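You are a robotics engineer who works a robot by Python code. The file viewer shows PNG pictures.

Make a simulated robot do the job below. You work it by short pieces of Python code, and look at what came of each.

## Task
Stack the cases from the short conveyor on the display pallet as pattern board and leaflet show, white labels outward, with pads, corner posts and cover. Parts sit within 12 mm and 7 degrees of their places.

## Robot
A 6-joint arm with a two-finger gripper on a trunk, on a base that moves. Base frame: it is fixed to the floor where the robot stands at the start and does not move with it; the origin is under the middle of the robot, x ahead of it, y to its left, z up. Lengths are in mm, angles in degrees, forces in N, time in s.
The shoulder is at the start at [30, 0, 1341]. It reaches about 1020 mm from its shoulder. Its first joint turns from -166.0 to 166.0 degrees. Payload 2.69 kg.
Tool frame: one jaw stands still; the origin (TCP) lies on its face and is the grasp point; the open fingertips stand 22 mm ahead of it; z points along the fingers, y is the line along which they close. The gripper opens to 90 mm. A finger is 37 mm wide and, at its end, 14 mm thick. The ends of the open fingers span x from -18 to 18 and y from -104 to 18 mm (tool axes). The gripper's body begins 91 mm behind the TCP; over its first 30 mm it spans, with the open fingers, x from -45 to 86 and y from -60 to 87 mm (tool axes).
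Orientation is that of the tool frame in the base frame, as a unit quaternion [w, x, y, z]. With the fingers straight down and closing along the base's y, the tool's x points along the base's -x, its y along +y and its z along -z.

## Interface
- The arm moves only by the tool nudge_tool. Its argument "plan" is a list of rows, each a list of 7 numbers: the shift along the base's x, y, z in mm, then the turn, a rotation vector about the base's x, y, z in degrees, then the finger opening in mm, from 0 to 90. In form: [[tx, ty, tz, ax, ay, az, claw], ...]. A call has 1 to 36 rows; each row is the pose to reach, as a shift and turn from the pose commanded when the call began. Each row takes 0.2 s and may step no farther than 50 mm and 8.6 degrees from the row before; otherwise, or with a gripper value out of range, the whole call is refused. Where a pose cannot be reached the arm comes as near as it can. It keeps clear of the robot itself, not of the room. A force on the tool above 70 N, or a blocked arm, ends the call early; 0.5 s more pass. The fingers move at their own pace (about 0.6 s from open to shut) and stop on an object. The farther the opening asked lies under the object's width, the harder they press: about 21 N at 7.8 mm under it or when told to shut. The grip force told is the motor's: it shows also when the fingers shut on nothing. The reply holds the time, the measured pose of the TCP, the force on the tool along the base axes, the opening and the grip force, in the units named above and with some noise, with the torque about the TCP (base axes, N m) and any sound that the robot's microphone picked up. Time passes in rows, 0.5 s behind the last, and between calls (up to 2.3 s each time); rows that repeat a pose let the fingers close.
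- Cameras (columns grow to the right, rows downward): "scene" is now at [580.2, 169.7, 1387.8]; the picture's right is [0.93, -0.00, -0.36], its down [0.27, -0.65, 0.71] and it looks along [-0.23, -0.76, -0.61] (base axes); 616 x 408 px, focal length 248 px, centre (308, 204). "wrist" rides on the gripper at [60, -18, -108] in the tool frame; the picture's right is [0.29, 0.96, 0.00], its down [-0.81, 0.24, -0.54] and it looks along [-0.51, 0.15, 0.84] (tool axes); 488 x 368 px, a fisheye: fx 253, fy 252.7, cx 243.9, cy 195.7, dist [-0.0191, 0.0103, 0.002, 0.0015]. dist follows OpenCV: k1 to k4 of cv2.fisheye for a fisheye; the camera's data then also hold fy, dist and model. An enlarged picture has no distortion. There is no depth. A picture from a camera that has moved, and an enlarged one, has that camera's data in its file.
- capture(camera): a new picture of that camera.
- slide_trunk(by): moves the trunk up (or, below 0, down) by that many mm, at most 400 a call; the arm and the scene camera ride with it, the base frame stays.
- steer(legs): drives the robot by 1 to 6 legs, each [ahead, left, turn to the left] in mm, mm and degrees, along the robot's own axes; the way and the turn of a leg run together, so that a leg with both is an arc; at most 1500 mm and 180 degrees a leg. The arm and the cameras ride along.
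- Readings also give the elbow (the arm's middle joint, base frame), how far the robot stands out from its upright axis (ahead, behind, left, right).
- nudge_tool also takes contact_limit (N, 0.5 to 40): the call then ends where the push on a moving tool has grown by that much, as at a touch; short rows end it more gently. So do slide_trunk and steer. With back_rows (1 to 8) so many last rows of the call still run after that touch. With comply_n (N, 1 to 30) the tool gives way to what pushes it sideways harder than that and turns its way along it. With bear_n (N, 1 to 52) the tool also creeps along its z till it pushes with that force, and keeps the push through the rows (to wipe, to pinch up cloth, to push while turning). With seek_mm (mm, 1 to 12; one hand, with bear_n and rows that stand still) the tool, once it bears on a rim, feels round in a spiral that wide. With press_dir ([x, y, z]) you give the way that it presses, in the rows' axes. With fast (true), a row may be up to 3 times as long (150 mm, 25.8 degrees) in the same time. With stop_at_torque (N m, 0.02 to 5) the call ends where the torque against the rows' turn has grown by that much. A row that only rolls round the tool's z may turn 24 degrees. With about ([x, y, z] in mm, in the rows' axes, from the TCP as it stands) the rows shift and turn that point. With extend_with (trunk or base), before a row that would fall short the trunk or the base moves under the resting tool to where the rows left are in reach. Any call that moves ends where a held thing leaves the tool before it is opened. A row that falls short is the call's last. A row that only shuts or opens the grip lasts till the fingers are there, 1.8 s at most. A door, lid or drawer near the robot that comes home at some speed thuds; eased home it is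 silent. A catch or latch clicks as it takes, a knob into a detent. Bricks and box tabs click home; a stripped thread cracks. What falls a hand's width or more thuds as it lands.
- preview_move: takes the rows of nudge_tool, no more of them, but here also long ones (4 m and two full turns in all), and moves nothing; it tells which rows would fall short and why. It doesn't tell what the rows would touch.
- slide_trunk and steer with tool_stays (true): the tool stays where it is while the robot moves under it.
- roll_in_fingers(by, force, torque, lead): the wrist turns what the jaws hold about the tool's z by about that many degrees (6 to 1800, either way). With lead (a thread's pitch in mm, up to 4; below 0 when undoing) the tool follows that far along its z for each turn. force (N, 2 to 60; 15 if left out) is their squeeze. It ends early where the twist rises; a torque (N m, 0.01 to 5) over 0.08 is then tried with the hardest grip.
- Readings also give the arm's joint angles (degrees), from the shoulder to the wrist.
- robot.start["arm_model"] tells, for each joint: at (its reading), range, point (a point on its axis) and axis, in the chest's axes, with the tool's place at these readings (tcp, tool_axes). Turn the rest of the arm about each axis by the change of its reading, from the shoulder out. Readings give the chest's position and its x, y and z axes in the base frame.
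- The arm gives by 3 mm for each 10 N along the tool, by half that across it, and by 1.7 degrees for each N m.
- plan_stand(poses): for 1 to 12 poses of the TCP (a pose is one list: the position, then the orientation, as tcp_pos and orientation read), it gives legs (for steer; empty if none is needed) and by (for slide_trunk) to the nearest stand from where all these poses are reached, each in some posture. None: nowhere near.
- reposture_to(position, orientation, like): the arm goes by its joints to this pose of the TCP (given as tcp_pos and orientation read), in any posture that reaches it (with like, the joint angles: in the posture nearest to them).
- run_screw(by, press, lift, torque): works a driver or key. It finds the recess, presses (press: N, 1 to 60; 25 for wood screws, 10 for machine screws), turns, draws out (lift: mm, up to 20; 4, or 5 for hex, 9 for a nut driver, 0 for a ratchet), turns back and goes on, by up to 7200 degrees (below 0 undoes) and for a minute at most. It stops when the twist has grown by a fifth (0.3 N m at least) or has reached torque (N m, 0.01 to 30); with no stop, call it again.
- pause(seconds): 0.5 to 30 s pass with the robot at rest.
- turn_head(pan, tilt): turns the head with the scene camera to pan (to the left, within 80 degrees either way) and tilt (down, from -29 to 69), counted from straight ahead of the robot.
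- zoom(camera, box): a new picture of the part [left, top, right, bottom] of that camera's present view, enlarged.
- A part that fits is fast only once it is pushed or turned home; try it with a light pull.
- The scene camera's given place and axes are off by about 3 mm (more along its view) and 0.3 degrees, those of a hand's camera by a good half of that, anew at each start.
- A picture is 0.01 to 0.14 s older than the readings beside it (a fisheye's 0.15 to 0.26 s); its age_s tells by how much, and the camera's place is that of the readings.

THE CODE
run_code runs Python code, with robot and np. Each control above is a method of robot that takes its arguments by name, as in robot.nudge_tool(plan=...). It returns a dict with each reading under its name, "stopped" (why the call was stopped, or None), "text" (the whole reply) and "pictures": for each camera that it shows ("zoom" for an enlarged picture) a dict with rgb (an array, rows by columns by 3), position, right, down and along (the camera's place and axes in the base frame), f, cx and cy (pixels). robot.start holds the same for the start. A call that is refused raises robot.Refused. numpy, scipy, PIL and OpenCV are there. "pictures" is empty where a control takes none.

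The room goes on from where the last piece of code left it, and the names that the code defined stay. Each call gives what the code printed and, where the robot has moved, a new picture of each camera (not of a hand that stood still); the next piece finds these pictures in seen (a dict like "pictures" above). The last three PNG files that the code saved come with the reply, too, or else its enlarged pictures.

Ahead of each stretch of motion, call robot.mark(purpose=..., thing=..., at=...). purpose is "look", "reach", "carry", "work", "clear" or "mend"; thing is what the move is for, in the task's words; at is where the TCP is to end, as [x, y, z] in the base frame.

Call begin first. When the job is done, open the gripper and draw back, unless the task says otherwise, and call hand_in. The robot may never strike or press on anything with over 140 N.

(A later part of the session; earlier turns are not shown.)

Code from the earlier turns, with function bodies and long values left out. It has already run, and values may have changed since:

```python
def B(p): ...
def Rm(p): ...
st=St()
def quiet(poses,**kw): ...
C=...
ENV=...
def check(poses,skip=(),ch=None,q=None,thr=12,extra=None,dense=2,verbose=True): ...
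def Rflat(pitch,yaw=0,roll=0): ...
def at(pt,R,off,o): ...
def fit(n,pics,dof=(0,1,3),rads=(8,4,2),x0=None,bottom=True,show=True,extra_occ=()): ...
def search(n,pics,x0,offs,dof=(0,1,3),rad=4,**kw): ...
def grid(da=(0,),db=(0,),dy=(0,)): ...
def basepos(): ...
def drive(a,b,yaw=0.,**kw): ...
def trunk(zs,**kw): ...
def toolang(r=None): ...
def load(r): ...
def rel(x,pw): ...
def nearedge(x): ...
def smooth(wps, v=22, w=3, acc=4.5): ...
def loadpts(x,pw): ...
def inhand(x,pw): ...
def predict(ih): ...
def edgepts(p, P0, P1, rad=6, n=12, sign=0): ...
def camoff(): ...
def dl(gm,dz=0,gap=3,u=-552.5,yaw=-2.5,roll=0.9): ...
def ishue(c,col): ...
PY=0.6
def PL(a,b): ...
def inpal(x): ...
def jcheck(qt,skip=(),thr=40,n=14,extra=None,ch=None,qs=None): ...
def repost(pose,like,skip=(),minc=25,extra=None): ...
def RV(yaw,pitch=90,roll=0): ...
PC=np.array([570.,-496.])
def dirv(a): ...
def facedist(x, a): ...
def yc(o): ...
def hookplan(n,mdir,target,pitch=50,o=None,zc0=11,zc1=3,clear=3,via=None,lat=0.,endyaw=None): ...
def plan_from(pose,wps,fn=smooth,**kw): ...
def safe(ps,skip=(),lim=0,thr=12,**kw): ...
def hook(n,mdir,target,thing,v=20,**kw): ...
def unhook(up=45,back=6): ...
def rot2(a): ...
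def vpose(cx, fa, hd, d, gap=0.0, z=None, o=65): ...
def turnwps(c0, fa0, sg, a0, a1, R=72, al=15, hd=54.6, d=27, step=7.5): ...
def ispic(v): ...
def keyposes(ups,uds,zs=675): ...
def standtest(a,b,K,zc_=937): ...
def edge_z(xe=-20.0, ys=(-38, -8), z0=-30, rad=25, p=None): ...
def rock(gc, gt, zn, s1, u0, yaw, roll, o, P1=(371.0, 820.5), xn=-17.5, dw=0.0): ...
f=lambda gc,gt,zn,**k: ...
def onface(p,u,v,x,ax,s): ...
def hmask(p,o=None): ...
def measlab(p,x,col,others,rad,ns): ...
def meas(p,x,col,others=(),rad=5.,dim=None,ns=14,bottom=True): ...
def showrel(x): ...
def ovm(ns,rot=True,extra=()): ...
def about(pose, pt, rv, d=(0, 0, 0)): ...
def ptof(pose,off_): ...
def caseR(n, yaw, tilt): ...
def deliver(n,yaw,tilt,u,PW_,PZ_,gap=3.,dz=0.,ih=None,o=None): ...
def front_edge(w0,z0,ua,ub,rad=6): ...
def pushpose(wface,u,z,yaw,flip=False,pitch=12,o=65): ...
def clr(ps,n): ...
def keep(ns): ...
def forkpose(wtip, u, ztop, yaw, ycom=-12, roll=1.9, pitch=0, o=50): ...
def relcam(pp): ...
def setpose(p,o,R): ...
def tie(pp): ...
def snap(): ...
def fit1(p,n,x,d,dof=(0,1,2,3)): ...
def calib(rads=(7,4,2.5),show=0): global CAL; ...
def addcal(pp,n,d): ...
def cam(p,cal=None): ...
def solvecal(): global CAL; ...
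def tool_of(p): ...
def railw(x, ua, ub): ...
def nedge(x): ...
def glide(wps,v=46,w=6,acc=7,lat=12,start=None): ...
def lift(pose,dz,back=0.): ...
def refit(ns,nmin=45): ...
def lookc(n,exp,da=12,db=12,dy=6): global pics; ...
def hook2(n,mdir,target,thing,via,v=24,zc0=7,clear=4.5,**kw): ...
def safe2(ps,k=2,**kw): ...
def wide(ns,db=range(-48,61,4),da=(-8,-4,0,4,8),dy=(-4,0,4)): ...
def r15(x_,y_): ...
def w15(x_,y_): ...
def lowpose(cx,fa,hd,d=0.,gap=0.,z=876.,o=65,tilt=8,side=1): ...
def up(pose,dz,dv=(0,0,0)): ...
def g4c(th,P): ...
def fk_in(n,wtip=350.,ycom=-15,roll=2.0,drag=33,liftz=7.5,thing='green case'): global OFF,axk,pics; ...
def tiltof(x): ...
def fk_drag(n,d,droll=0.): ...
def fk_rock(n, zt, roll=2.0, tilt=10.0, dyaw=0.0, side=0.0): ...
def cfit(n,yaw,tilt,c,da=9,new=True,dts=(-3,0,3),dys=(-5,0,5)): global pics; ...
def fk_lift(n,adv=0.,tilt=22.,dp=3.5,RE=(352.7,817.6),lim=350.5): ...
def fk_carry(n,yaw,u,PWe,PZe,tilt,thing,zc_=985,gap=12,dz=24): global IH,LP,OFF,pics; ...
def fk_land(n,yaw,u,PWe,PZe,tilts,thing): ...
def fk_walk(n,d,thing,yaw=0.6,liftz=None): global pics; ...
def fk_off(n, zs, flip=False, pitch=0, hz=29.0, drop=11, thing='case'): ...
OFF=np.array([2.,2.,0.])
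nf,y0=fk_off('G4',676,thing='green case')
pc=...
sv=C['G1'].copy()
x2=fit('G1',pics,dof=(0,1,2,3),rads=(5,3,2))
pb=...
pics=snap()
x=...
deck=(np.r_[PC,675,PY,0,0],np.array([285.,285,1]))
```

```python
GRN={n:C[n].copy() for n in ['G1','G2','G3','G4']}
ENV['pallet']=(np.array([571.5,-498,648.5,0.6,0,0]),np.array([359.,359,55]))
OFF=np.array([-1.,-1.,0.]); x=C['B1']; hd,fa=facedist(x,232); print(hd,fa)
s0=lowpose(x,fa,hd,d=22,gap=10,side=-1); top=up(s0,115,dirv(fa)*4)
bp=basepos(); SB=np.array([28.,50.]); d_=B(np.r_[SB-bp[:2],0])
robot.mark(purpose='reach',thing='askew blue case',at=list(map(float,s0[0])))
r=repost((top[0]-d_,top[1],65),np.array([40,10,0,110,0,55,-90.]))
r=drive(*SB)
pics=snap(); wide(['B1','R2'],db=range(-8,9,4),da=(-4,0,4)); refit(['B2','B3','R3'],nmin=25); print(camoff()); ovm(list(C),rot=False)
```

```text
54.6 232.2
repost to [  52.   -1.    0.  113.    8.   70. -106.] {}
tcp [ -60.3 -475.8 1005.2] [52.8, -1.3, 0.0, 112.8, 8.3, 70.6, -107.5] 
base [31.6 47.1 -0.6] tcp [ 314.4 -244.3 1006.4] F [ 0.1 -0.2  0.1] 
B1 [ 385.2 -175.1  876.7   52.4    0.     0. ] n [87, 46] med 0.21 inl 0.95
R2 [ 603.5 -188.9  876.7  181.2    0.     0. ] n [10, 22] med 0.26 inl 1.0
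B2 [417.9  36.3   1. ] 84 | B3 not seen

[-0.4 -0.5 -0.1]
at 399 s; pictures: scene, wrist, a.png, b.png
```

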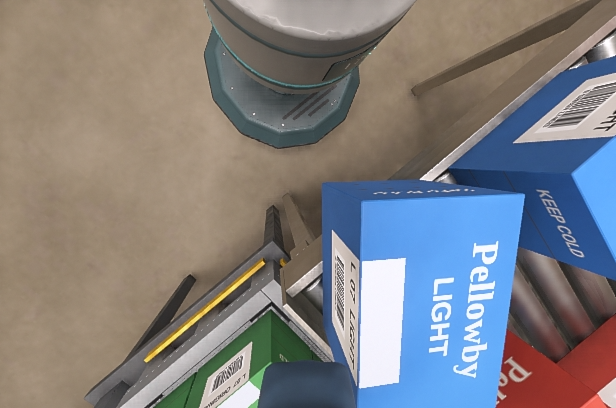

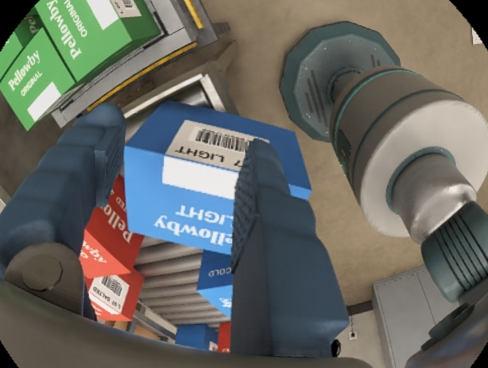

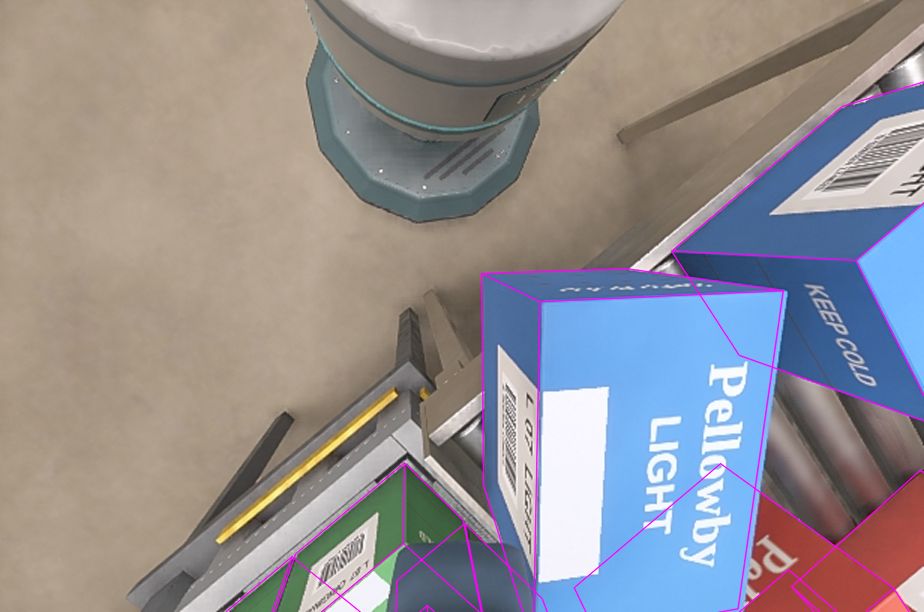

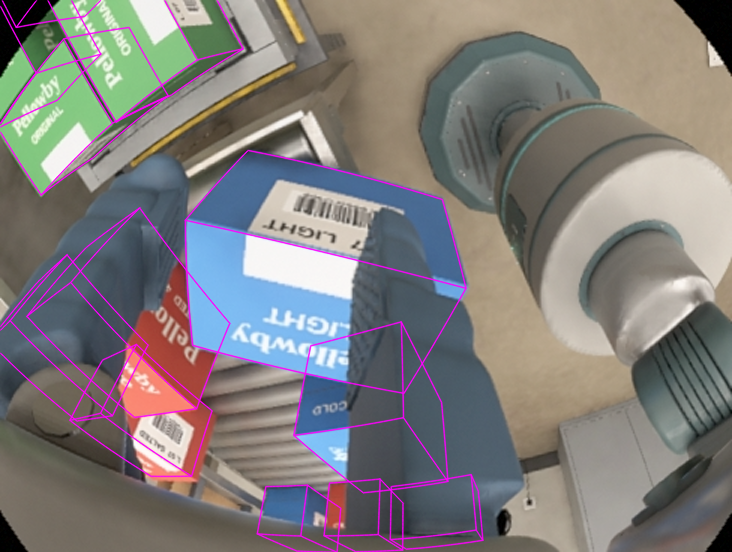

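```python
import inspect, time
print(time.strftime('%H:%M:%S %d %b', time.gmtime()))
print({k:np.round(v,1).tolist() for k,v in C.items()})
print(st.p, Rm(st.p), st.o)
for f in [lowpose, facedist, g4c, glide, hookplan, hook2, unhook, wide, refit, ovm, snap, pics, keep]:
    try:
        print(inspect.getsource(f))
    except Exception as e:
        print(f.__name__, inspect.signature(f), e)
```

```text
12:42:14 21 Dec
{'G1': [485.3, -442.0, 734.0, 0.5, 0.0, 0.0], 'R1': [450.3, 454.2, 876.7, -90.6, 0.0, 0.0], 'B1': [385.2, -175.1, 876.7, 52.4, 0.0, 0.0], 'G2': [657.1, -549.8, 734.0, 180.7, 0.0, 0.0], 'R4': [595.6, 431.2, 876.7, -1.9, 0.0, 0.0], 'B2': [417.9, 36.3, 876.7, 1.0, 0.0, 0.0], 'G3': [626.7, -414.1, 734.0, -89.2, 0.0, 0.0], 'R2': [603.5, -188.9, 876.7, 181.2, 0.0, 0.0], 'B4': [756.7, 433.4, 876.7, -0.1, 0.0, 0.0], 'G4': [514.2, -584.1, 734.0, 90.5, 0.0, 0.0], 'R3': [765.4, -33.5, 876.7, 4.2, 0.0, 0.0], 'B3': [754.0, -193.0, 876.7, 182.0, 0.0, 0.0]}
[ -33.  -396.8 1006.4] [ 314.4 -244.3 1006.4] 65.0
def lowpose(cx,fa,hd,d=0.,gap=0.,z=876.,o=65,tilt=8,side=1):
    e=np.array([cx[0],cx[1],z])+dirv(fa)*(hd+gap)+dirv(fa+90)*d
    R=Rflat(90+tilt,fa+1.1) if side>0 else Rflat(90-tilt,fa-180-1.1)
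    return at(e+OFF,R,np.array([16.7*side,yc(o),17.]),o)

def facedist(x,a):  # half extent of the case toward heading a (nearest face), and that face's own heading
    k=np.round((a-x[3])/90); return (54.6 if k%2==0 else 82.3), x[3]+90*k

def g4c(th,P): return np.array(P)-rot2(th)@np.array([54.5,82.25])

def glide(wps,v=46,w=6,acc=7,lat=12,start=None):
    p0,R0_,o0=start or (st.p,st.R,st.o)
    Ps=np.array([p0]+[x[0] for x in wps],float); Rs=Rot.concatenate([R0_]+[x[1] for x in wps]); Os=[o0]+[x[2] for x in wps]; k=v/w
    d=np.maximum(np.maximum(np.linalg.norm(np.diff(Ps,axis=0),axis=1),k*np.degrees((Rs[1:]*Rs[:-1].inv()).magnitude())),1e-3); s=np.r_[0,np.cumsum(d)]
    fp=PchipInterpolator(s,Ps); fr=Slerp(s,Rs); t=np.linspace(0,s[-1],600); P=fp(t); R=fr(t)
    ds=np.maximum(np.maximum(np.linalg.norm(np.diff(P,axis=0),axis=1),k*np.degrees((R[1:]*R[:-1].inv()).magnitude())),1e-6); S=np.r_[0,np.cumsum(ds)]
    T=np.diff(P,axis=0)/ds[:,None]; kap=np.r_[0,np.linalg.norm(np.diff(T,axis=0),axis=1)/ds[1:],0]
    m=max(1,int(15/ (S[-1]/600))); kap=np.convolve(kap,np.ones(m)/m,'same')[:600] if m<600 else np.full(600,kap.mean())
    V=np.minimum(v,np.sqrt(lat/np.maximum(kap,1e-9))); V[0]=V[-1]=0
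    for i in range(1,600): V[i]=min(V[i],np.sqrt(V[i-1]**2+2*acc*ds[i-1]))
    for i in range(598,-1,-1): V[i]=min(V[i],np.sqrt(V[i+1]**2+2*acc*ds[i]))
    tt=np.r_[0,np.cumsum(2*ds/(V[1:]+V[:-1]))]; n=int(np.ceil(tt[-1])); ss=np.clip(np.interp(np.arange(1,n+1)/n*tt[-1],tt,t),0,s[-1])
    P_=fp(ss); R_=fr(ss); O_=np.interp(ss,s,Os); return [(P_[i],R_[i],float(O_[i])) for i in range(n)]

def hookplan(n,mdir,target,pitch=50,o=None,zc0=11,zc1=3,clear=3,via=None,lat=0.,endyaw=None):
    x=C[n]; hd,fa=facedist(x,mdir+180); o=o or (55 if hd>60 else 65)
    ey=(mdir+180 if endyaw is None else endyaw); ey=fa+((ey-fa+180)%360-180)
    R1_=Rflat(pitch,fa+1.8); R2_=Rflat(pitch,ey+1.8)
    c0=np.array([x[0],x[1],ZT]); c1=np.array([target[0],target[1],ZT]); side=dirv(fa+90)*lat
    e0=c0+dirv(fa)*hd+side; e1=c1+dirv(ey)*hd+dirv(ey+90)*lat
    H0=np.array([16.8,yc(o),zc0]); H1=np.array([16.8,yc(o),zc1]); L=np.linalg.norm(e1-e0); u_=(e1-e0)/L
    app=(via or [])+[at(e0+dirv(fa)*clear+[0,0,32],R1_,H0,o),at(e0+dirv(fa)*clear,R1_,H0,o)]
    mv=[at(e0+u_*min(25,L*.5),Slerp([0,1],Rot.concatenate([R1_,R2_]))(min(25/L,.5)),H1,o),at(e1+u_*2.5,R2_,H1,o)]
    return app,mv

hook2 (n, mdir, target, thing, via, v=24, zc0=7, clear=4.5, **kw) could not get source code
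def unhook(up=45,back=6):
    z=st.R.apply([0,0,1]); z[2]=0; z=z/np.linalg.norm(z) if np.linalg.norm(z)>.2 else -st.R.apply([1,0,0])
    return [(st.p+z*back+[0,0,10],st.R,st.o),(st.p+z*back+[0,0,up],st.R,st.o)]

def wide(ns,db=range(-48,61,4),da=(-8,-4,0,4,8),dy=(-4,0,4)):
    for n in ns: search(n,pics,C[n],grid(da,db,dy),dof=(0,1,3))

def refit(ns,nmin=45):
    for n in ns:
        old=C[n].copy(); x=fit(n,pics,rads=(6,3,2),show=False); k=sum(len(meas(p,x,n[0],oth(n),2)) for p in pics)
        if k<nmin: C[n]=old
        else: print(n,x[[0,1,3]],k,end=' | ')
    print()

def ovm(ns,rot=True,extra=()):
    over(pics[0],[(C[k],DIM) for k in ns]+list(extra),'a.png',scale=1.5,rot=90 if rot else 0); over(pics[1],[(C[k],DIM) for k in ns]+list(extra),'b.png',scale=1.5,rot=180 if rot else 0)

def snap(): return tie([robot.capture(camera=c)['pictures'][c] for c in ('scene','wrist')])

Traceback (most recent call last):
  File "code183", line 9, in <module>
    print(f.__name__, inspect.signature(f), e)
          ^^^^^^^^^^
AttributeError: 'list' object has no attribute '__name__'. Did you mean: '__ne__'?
at 399 s; pictures: none, as the robot has not moved
```

```python
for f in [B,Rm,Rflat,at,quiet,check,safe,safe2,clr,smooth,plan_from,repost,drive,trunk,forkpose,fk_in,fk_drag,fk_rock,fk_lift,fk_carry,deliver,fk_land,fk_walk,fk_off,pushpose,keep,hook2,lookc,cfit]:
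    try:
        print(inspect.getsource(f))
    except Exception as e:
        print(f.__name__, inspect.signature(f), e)
pics=snap(); ovm(['B1','B2','R2','B3','R3'])
```

```text
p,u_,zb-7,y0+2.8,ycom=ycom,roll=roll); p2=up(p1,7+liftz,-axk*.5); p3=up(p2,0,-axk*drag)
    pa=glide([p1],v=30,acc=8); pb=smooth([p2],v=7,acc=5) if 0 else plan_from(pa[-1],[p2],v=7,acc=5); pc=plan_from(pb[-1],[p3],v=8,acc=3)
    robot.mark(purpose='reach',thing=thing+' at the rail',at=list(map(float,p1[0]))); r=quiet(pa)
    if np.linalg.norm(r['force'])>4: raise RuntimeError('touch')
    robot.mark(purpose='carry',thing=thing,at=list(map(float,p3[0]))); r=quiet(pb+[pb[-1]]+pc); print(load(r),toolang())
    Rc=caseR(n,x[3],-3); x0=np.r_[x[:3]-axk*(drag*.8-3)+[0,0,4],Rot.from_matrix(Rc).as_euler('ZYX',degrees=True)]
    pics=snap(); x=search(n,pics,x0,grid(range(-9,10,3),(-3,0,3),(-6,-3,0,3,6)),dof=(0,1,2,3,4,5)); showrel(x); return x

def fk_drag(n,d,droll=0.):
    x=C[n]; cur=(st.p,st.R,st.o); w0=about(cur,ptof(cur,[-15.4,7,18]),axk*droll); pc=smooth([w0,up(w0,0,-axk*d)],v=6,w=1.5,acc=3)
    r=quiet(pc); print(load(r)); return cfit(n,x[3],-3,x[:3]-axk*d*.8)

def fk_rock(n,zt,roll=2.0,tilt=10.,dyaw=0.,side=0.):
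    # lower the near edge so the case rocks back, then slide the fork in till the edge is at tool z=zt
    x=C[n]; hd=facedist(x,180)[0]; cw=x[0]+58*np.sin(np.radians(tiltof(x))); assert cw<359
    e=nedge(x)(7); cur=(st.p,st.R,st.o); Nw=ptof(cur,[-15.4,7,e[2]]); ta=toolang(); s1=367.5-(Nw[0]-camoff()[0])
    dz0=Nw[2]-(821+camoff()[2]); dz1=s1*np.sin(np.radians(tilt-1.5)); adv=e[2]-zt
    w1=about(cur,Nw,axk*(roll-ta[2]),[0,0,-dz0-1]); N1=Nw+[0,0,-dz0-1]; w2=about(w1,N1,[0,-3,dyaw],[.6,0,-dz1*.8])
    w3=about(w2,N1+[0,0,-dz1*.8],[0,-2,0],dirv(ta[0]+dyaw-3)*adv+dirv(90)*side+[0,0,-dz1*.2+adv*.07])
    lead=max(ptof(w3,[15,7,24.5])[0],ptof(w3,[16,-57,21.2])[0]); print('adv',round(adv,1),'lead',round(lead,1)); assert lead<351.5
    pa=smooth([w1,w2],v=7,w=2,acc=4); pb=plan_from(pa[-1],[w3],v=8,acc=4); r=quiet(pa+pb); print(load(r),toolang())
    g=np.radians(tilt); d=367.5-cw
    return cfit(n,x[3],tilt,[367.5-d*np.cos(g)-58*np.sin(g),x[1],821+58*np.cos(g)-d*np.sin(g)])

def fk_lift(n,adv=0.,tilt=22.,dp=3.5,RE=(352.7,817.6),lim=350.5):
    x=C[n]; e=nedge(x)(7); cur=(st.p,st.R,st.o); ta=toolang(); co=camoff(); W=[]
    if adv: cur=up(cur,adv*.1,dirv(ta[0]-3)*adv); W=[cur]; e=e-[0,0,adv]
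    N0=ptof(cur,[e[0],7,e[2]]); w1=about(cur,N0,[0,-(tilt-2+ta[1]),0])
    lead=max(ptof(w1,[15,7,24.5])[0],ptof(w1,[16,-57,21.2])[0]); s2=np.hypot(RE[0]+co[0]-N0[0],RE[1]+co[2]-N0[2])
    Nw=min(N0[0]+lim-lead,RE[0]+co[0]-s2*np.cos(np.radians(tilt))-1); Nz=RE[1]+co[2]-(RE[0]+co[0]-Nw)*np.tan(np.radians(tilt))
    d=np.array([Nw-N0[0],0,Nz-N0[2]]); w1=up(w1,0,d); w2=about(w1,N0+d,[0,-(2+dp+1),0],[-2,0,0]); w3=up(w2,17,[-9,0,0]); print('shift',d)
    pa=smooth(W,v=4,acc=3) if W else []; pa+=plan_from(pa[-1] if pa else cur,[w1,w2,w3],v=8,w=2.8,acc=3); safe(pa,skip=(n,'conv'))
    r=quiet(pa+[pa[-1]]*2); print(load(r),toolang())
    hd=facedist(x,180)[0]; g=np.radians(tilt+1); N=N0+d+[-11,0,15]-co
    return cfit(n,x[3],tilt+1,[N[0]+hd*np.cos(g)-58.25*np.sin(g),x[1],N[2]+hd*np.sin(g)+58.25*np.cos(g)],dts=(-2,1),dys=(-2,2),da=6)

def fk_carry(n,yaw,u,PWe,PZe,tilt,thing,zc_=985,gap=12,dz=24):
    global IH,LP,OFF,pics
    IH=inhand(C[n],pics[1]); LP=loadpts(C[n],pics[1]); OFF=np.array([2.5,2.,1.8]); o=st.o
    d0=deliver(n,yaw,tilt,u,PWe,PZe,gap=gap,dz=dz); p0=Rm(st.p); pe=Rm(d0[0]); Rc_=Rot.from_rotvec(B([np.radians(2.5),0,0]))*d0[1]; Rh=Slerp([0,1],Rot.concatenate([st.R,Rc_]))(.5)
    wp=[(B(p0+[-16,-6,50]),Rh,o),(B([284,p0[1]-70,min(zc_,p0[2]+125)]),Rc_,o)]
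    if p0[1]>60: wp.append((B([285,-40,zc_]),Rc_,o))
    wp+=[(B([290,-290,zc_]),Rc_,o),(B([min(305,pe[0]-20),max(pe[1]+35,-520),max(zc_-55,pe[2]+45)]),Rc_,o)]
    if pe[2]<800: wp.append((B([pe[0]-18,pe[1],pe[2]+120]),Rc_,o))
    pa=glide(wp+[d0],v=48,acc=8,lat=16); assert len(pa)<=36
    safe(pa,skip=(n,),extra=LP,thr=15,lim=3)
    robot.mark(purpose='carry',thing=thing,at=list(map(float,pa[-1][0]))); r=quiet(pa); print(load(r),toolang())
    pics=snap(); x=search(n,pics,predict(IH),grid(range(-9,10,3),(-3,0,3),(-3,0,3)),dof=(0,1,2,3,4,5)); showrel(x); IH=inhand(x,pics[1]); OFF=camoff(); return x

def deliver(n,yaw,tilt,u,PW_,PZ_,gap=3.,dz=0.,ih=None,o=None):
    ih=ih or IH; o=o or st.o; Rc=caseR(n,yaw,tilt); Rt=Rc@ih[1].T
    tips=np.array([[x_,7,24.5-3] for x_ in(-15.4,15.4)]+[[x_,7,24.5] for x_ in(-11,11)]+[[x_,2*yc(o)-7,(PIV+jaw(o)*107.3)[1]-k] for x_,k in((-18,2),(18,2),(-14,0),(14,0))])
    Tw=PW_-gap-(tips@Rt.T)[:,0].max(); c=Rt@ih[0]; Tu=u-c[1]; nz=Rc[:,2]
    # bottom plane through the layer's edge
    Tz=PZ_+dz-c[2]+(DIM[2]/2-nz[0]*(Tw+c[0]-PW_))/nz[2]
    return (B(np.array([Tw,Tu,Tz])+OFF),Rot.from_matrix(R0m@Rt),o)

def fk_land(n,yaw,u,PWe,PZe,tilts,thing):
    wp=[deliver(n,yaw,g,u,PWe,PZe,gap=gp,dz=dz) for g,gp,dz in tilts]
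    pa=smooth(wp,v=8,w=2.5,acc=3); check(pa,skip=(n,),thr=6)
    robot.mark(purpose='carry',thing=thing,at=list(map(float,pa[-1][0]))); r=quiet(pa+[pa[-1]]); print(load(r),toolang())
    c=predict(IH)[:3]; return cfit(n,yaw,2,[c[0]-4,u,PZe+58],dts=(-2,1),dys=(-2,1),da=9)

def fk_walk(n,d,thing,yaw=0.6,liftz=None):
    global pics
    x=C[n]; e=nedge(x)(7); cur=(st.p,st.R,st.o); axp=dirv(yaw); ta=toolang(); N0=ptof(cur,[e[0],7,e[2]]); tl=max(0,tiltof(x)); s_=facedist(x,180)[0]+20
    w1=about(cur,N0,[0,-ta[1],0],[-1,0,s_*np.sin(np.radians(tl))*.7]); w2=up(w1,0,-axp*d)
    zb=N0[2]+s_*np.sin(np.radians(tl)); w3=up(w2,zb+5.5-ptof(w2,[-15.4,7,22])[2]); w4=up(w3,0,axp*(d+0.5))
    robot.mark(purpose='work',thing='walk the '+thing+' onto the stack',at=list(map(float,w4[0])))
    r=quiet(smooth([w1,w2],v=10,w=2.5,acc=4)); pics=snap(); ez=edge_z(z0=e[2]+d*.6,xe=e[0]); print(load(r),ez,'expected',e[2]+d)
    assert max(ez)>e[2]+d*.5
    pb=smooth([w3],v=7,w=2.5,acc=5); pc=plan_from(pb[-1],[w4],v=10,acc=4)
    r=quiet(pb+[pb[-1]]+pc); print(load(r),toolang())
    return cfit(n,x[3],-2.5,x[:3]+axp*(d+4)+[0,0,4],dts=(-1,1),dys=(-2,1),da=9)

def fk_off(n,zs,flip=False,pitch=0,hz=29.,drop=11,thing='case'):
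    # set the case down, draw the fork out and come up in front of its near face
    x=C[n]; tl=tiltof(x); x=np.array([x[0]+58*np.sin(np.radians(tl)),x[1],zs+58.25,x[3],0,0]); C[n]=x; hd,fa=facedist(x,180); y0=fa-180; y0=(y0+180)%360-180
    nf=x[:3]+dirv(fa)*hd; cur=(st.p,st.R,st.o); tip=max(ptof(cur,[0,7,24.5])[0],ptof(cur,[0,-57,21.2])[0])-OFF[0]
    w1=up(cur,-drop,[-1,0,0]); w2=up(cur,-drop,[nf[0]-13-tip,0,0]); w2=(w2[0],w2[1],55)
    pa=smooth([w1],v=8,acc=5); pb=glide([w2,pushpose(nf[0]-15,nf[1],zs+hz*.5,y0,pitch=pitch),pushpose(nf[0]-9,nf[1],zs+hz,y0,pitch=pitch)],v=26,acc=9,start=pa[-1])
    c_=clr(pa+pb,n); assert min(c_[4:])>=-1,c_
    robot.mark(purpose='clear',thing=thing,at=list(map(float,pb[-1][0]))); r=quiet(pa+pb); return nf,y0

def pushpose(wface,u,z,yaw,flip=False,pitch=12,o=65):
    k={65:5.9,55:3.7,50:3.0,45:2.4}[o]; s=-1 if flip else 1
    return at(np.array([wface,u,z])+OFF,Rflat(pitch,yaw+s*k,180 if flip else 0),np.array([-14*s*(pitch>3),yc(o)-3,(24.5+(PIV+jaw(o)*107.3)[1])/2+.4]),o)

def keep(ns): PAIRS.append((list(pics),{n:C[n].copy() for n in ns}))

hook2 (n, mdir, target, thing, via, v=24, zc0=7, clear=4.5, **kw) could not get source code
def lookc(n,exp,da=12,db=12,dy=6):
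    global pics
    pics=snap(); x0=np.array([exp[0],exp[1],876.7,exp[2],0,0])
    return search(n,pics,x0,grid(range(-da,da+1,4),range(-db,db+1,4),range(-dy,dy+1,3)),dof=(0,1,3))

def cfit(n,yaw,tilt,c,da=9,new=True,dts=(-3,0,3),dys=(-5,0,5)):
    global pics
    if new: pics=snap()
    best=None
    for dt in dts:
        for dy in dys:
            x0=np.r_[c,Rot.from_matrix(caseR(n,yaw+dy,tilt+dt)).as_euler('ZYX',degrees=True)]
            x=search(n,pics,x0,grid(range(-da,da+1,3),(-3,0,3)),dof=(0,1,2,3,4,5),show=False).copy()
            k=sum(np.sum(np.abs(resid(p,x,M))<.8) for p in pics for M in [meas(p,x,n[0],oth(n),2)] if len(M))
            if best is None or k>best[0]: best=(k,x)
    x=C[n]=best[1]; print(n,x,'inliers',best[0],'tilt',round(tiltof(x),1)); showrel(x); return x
at 399 s; pictures: a.png, b.png
```

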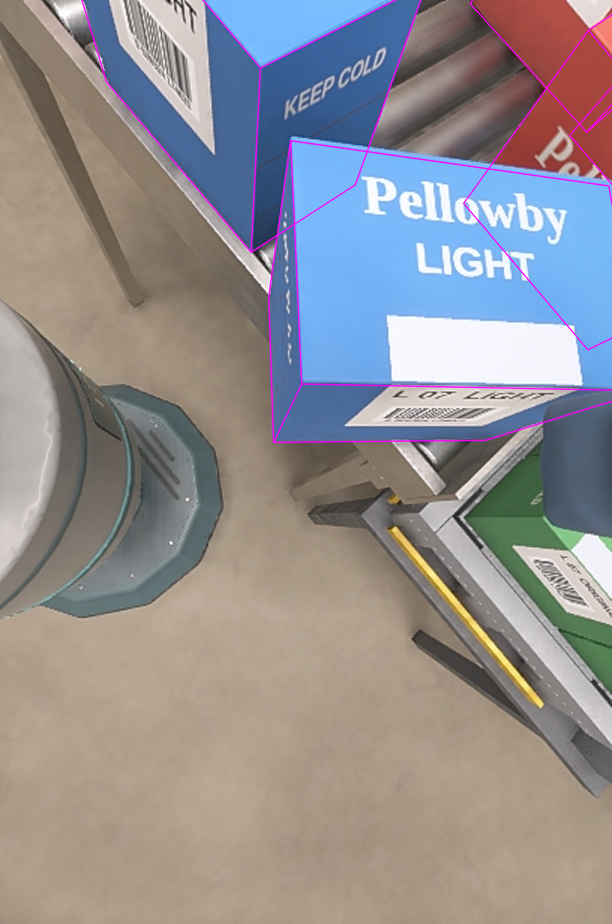

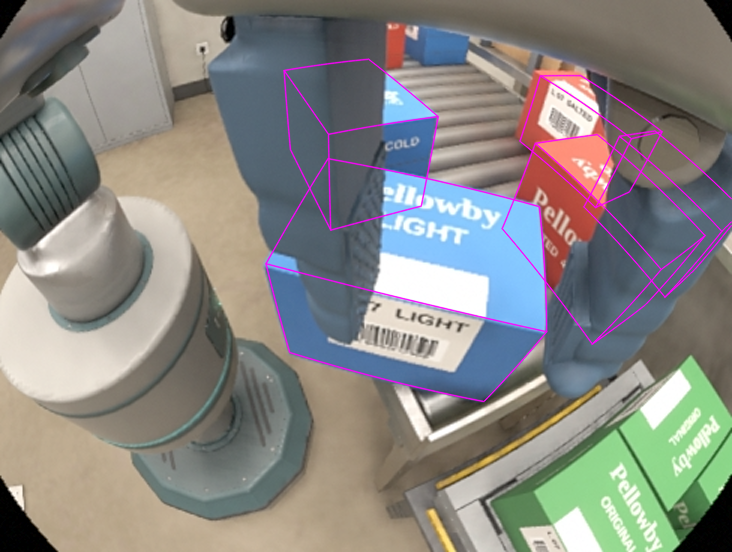

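```python
refit(['B1','B2','R2','R3'])
OFF=camoff(); print(OFF)
x=C['B1']; fa=x[3]+180
p1=lowpose(x,fa,54.6,d=22,gap=10,side=-1)
print(Rm(p1[0]))
p2=up(p1,0,[0,200,0]); p3=up(p1,0,[0,320,0])
pa=glide([up(p1,40),p1],v=35,acc=8); pb=plan_from(pa[-1],[p2],v=16,acc=4)
check(pa,thr=15); print(clr(pa,'B1'))
check(pa+plan_from(pa[-1],[p3],v=16,acc=4),skip=('B1','B2'),thr=15)
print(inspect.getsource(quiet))
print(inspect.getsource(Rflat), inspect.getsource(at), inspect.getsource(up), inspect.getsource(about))
```

```text
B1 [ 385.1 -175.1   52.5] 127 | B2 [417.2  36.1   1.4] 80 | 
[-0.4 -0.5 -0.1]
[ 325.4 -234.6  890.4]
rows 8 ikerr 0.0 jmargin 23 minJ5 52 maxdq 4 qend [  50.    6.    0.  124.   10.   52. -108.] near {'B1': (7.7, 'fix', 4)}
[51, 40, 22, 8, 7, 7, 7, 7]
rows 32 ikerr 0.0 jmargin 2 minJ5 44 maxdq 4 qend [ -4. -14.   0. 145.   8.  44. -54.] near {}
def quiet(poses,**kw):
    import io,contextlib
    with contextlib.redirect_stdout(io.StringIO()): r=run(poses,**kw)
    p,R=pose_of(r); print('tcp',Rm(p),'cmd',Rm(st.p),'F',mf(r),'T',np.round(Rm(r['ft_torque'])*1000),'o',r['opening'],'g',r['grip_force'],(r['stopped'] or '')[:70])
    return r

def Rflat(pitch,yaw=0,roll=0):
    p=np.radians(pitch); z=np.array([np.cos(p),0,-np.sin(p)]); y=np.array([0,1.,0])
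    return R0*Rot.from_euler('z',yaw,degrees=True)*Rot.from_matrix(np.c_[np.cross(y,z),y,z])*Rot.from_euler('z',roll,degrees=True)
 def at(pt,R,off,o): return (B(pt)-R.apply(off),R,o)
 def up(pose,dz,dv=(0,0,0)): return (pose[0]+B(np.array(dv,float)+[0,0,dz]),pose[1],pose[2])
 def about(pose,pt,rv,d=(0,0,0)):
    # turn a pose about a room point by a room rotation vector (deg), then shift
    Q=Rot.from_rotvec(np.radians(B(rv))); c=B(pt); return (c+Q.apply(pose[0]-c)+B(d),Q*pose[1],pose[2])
at 399 s; pictures: none, as the robot has not moved
```

```python
p2=up(p1,0,[2,170,0])
pb=plan_from(pa[-1],[p2],v=16,acc=4)
robot.mark(purpose='reach',thing='blue case on the conveyor',at=list(map(float,p1[0]))); r=quiet(pa)
robot.mark(purpose='carry',thing='blue case along the conveyor',at=list(map(float,p2[0]))); r=quiet(pb)
lookc('B1',[385,-175+160,52],da=12,db=16,dy=6)
for n in ['B2','R2','B3','R3']:
    C[n][1]+=150
wide(['B2','R2','B3','R3'],db=range(-60,25,4))
ovm(['B1','B2','R2','B3','R3','R1','R4','B4'])
```

```text
tcp [ 325.7 -235.   889. ] cmd [ 325.4 -234.6  890.4] F [-0.  -0.9 -0.3] T [  0. -36. -30.] o 64.4 g 0.0 
tcp [327.  -65.4 889.6] cmd [327.4 -64.6 890.4] F [-3.  -3.7  0.8] T [-64.  66.   0.] o 64.4 g 0.0 
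B1 [392.9 -23.9 876.7  52.    0.    0. ] n [33, 22] med 0.15 inl 1.0
B2 [416.1 156.1 876.7   2.9   0.    0. ] n [5] med 0.13 inl 0.88
R2 [601.3 -55.4 876.7 180.6   0.    0. ] n [2] med 0.17 inl 1.0
B3 not seen
R3 not seen
at 405 s; pictures: scene, wrist, a.png, b.png
```

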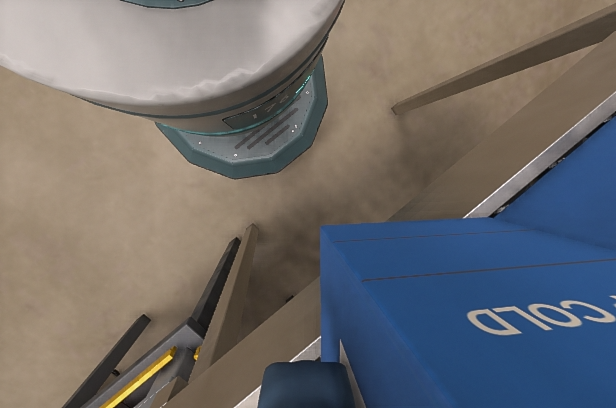

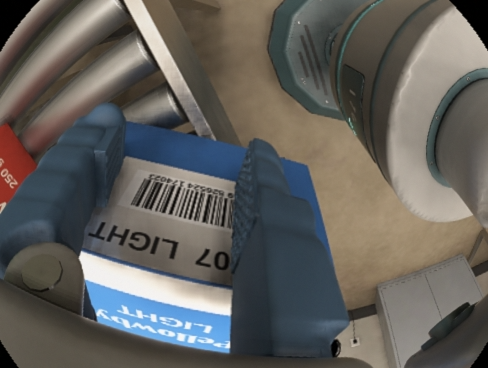

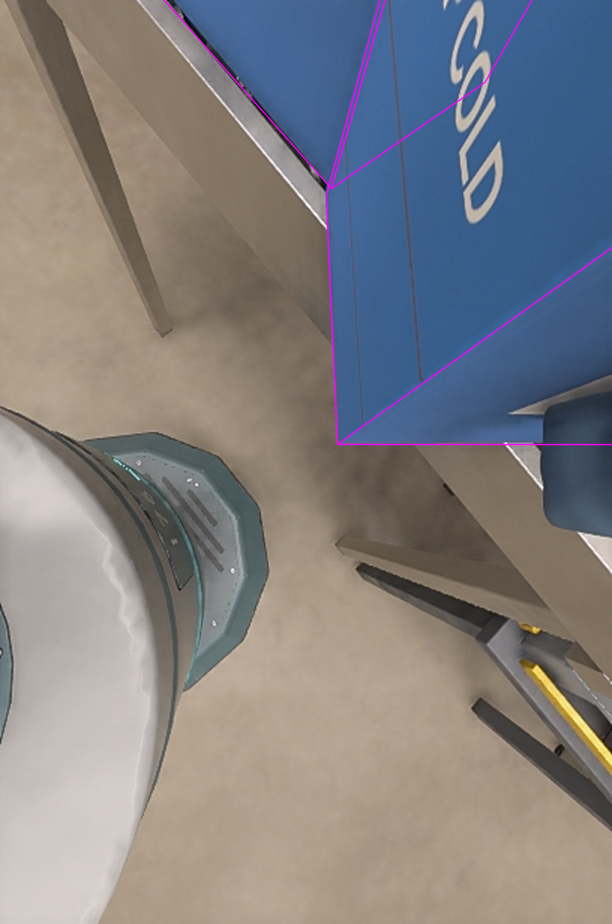

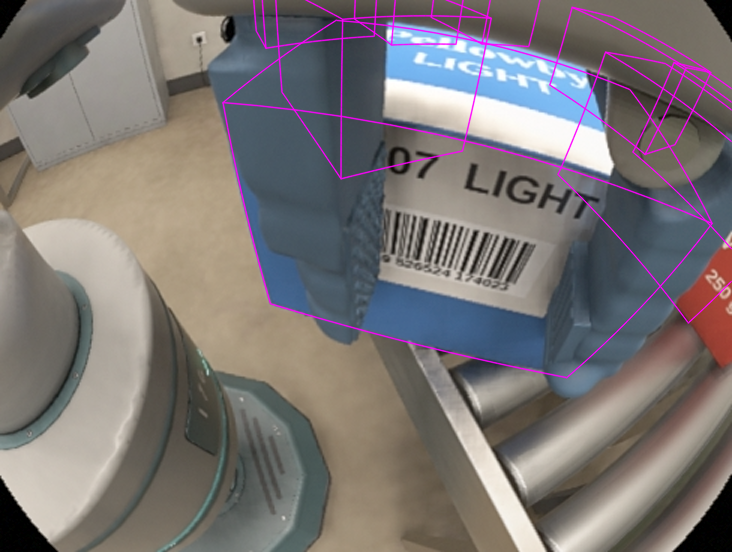

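```python
cur=(st.p,st.R,st.o); p3=up(cur,0,[0,152,0])
pb=smooth([p3],v=16,acc=4); check(pb,skip=('B1','B2'),thr=12)
robot.mark(purpose='carry',thing='blue case along the conveyor',at=list(map(float,p3[0]))); r=quiet(pb+[pb[-1]])
lookc('B1',[395,-24+150,52],da=12,db=16,dy=9)
for n in ['B2','R2','B3','R3']:
    C[n][1]+=150
wide(['B2'],db=range(-24,25,4))
ovm(['B1','B2','R2','R1'])
```

```text
rows 14 ikerr 0.0 jmargin 3 minJ5 44 maxdq 4 qend [ -4. -13.   0. 144.   8.  44. -53.] near {}
tcp [324.6  86.8 890.3] cmd [327.4  87.4 890.4] F [-4.1 -4.7  1.1] T [-73.  71.  40.] o 64.4 g 0.1 
B1 [393.8 127.6 876.7  52.    0.    0. ] n [30, 16] med 0.21 inl 1.0
B2 [419.6 305.1 876.7   1.    0.    0. ] n [9] med 0.01 inl 1.0
at 408 s; pictures: scene, wrist, a.png, b.png
```

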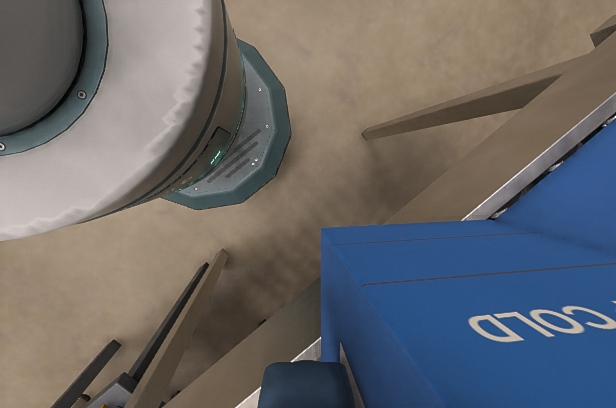

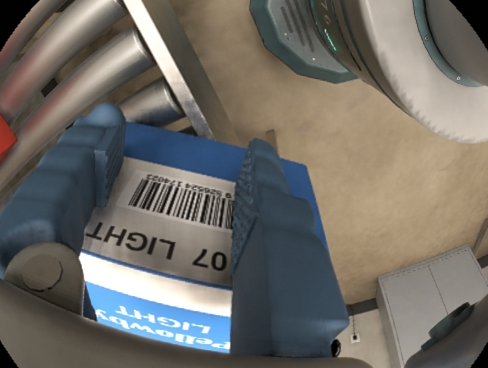

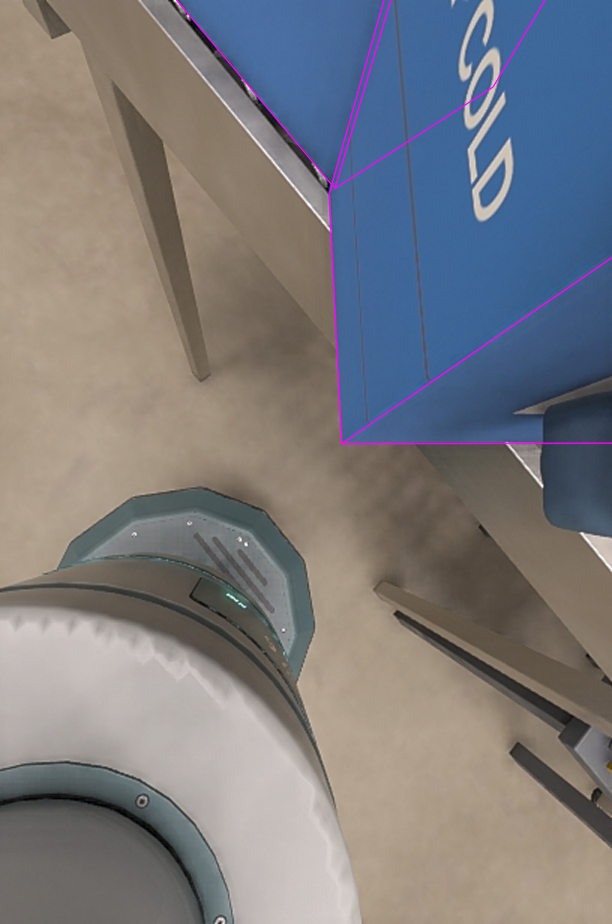

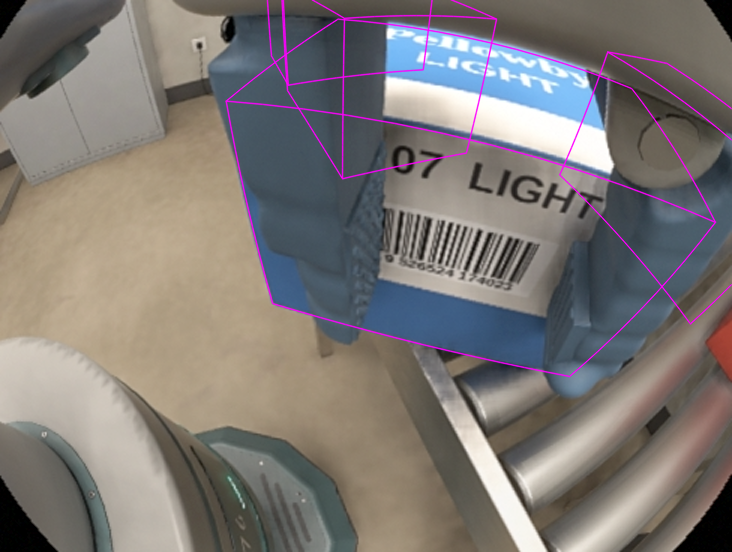

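```python
x=C['B1'].copy(); cur=(st.p,st.R,st.o); Q=np.array([364.5,235.5]); wp=[]
for th,cw in [(52,394),(60,396),(70,399),(80,402),(90.5,404)]:
    t=np.radians(th); cu=Q[1]-(54.5-np.cos(t)*(Q[0]-cw))/np.sin(t)
    if th==52: cu-=4
    wp.append(about(cur,x[:3],[0,0,th-x[3]],[cw-x[0],cu-x[1]-1,0])); print(th,cw,round(cu,1),Rm(wp[-1][0]))
C['R2'][1]=100
pb=smooth(wp,v=10,w=3.2,acc=4); check(pb,skip=('B1',),thr=15)
robot.mark(purpose='work',thing='turn the blue case label to the right',at=list(map(float,pb[-1][0]))); r=quiet(pb+[pb[-1]])
lookc('B1',[404,180,90],da=20,db=12,dy=9)
C['B2'][1]=317; wide(['B2'],db=range(-16,17,4))
ovm(['B1','B2','R2','R1'])
```

```text
52 394 139.3 [327.6  98.1 890.4]
60 396 154.4 [335.8 104.4 890.4]
70 399 164.9 [348.2 105.2 890.4]
80 402 173.5 [362.2 105.9 890.4]
90.5 404 181.3 [377.  107.6 890.4]
rows 16 ikerr 0.0 jmargin 3 minJ5 44 maxdq 4 qend [ -6.  -3.   0. 134.  11.  48. -92.] near {}
tcp [378.4 108.2 890.9] cmd [377.  107.6 890.4] F [ 0.1 -1.9  0.5] T [ -27.  -42. -120.] o 64.9 g 0.7 
B1 [409.4 183.  876.7  89.7   0.    0. ] n [33, 15] med 0.26 inl 0.92
B2 not seen
at 411 s; pictures: scene, wrist, a.png, b.png
```

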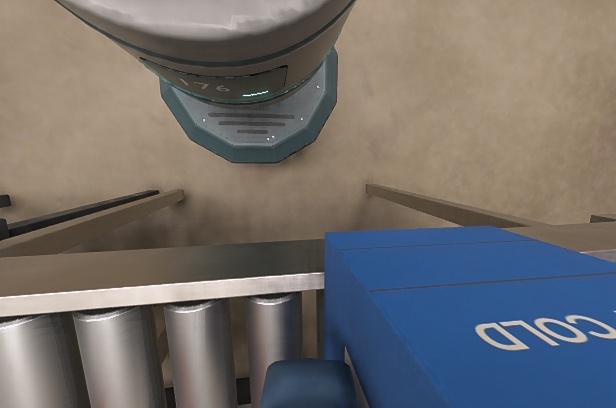

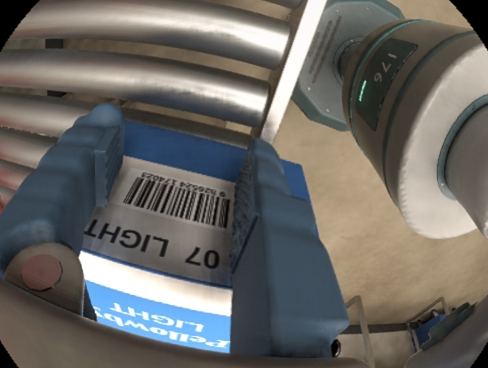

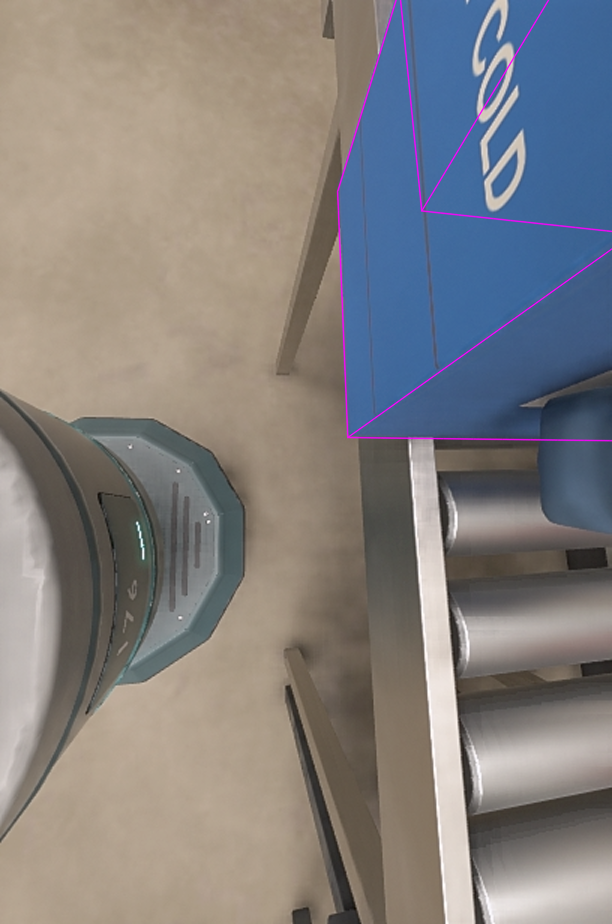

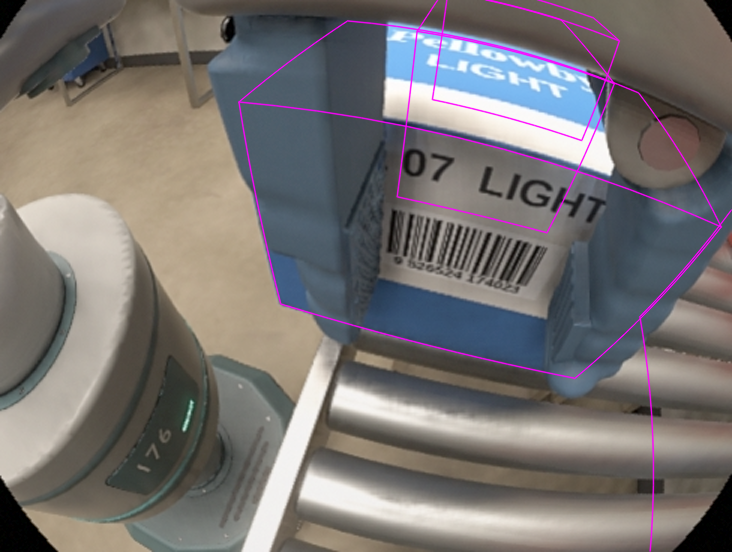

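```python
keep(['B1'])
C['R2'][:2]=[601,104]; C['B3'][:2]=[754,102]; C['R3'][:2]=[765,267]; C['B2'][1]=320
cur=(st.p,st.R,st.o)
p1=lowpose(C['R2'],270,82.3,d=0,gap=14,side=-1); h=up(p1,95,[-15,-12,0])
pa=glide([up(cur,12,[0,-14,0]),up(cur,70,[50,-70,0]),h],v=40,acc=8); safe(pa,lim=-2,thr=20)
robot.mark(purpose='reach',thing='red case in the middle row',at=list(map(float,p1[0]))); r=quiet(pa)
pics=snap(); wide(['R2','B3','R3','B2'],db=range(-60,41,4)); refit(['B1','R4','R1'])
ovm(['B1','B2','R2','R1','B3','R3','R4','B4'])
```

```text
rows 12 ikerr 0.0 jmargin 12 minJ5 49 maxdq 6 qend [  11.   15.    0.   96.    8.   70. -103.] near {'B1': (1.5, 'fix', 0)}
tcp [553.6 -22.7 984.3] cmd [552.5 -23.1 985.4] F [-1.1 -0.4  1.2] T [ 14.   3. -20.] o 64.5 g 0.1 
R2 [600.   40.1 876.7 180.    0.    0. ] n [10, 9] med 0.22 inl 0.91
B3 [746.   39.8 876.7 188.7   0.    0. ] n [9] med 0.2 inl 1.0
R3 [757.4 258.1 876.7   0.7   0.    0. ] n [15, 38] med 0.25 inl 0.89
B2 not seen
B1 [408.9 183.   89.7] 90 | R4 [593.9 434.6   0.1] 51 |
at 414 s; pictures: scene, wrist, a.png, b.png
```

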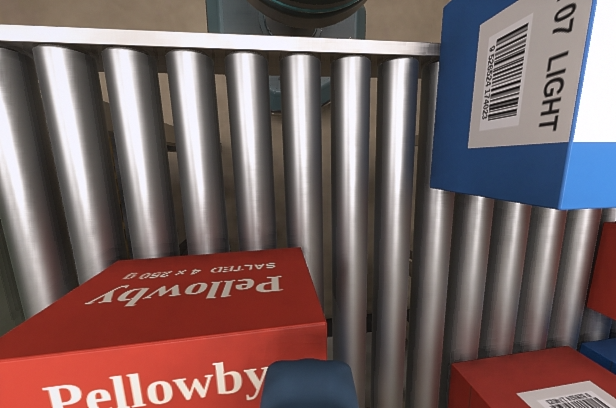

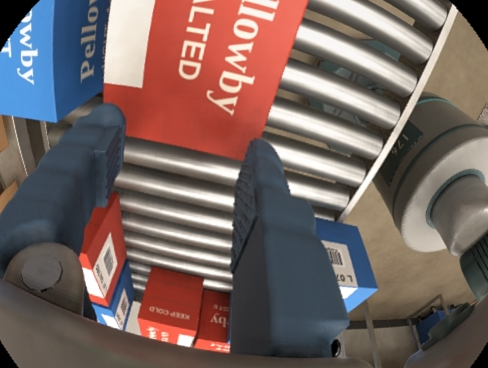

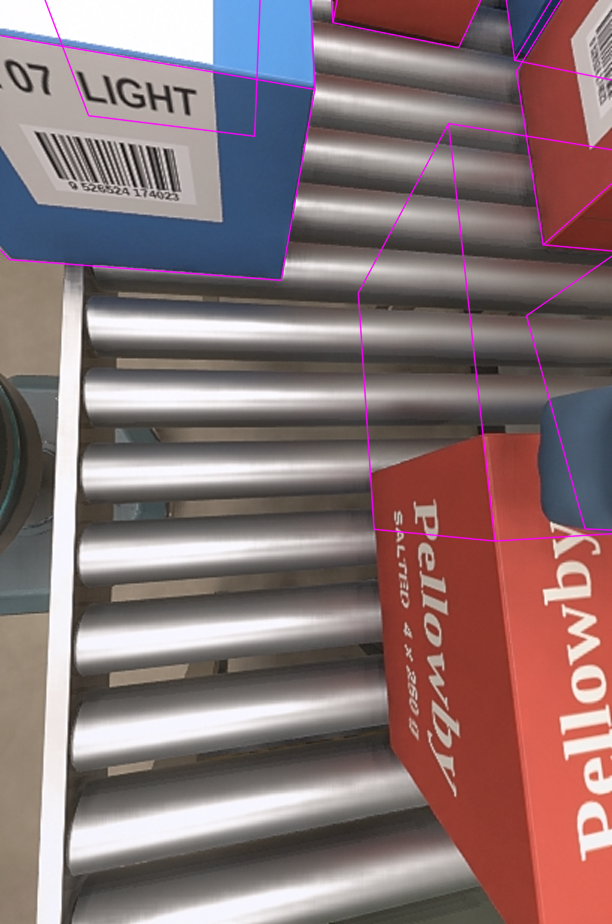

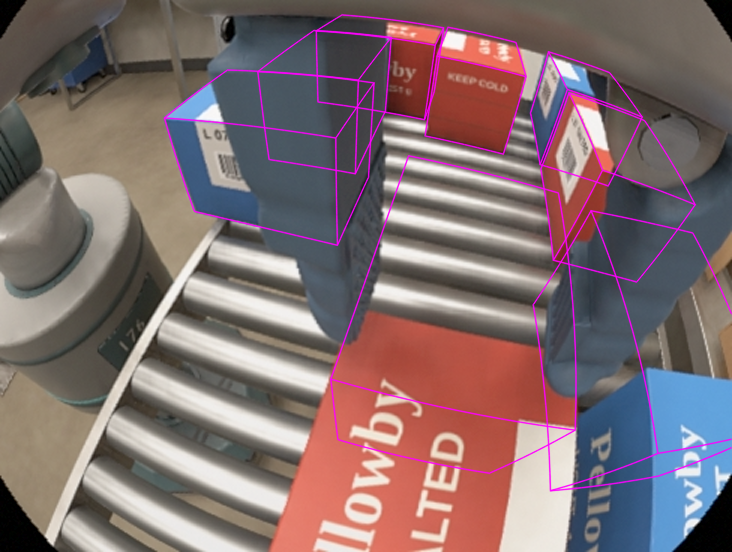

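```python
C['R2']=np.array([601,-112,876.7,181,0,0]); C['B3']=np.array([754,-115,876.7,182,0,0]); C['B2']=np.array([419,320,876.7,1,0,0])
wide(['R2','B3'],db=range(-40,41,4)); refit(['R3','B1','R4','R1','B4'],nmin=25)
ovm(['B1','B2','R2','R1','B3','R3','R4','B4'])
```

```text
R2 [600.4 -87.1 876.7 180.4   0.    0. ] n [52, 13] med 0.17 inl 1.0
B3 [756.  -84.9 876.7 180.8   0.    0. ] n [20] med 0.21 inl 1.0
R3 [757.4 256.8   0.8] 67 | B1 [409.  183.2  89.7] 87 | R4 [593.3 434.5   0.5] 56 | B4 [754.3 436.5   0.1] 35 |
at 414 s; pictures: a.png, b.png
```

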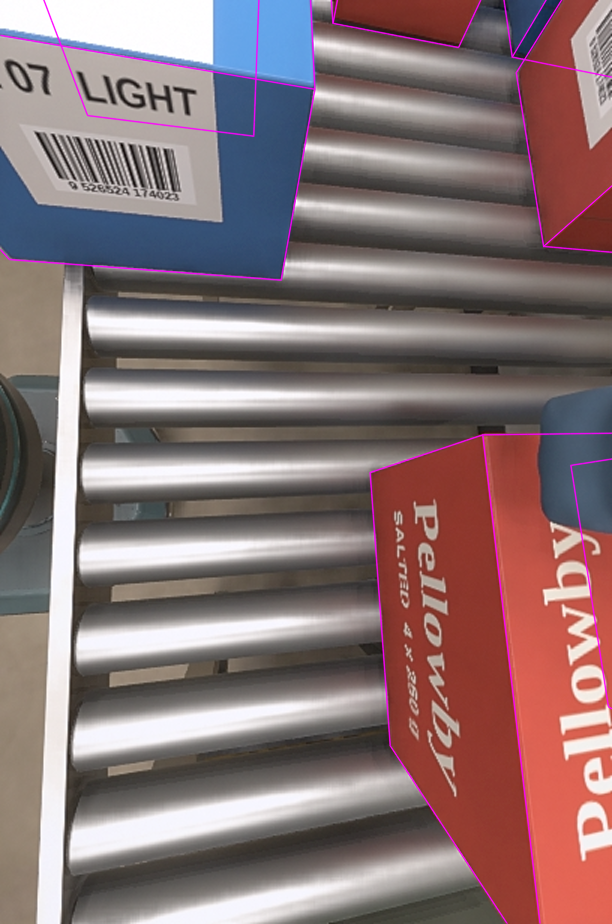

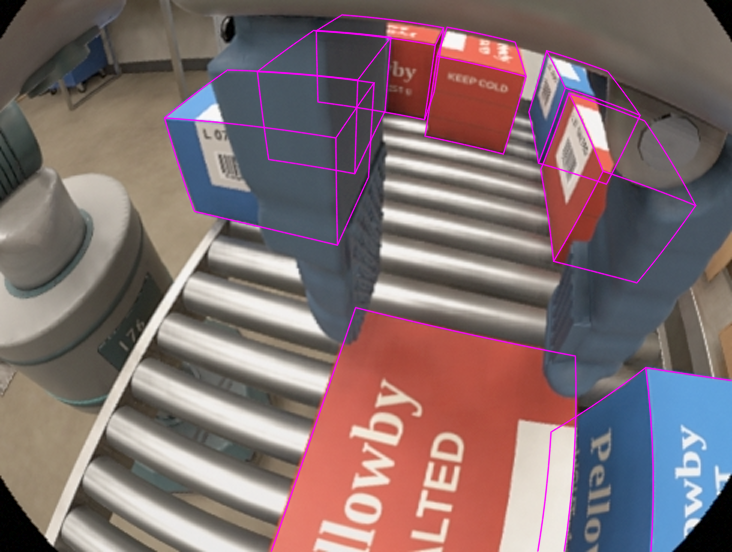

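```python
OFF=camoff(); cur=(st.p,st.R,st.o)
p1=lowpose(C['R2'],270.4,82.3,d=0,gap=11,side=-1); print(Rm(p1[0]),OFF)
pa=glide([up(p1,92,[-8,35,0]),up(p1,55,[0,-4,0]),p1],v=40,acc=8); safe(pa,lim=3,thr=20); print(clr(pa,'R2'))
p2=up(p1,0,[0,11+ (434.5-164.5-4+87),0]); pb=plan_from(pa[-1],[p2],v=20,acc=4)
check(pa+pb,skip=('R2',),thr=20)
```

```text
[ 567.9 -200.3  890.9] [-0.2 -1.4  0.4]
rows 14 ikerr 0.0 jmargin 39 minJ5 66 maxdq 3 qend [  28.   30.    0.   89.    8.   66. -121.] near {'R2': (8.7, 'fix', 8)}
[24, 24, 24, 24, 23, 22, 23, 18, 7, 12, 12, 10, 9, 8]
rows 38 ikerr 0.0 jmargin 39 minJ5 56 maxdq 3 qend [-10.  22.   0. 102.  10.  56. -85.] near {'B1': (15.1, 'head', 34)}
at 414 s; pictures: none, as the robot has not moved
```

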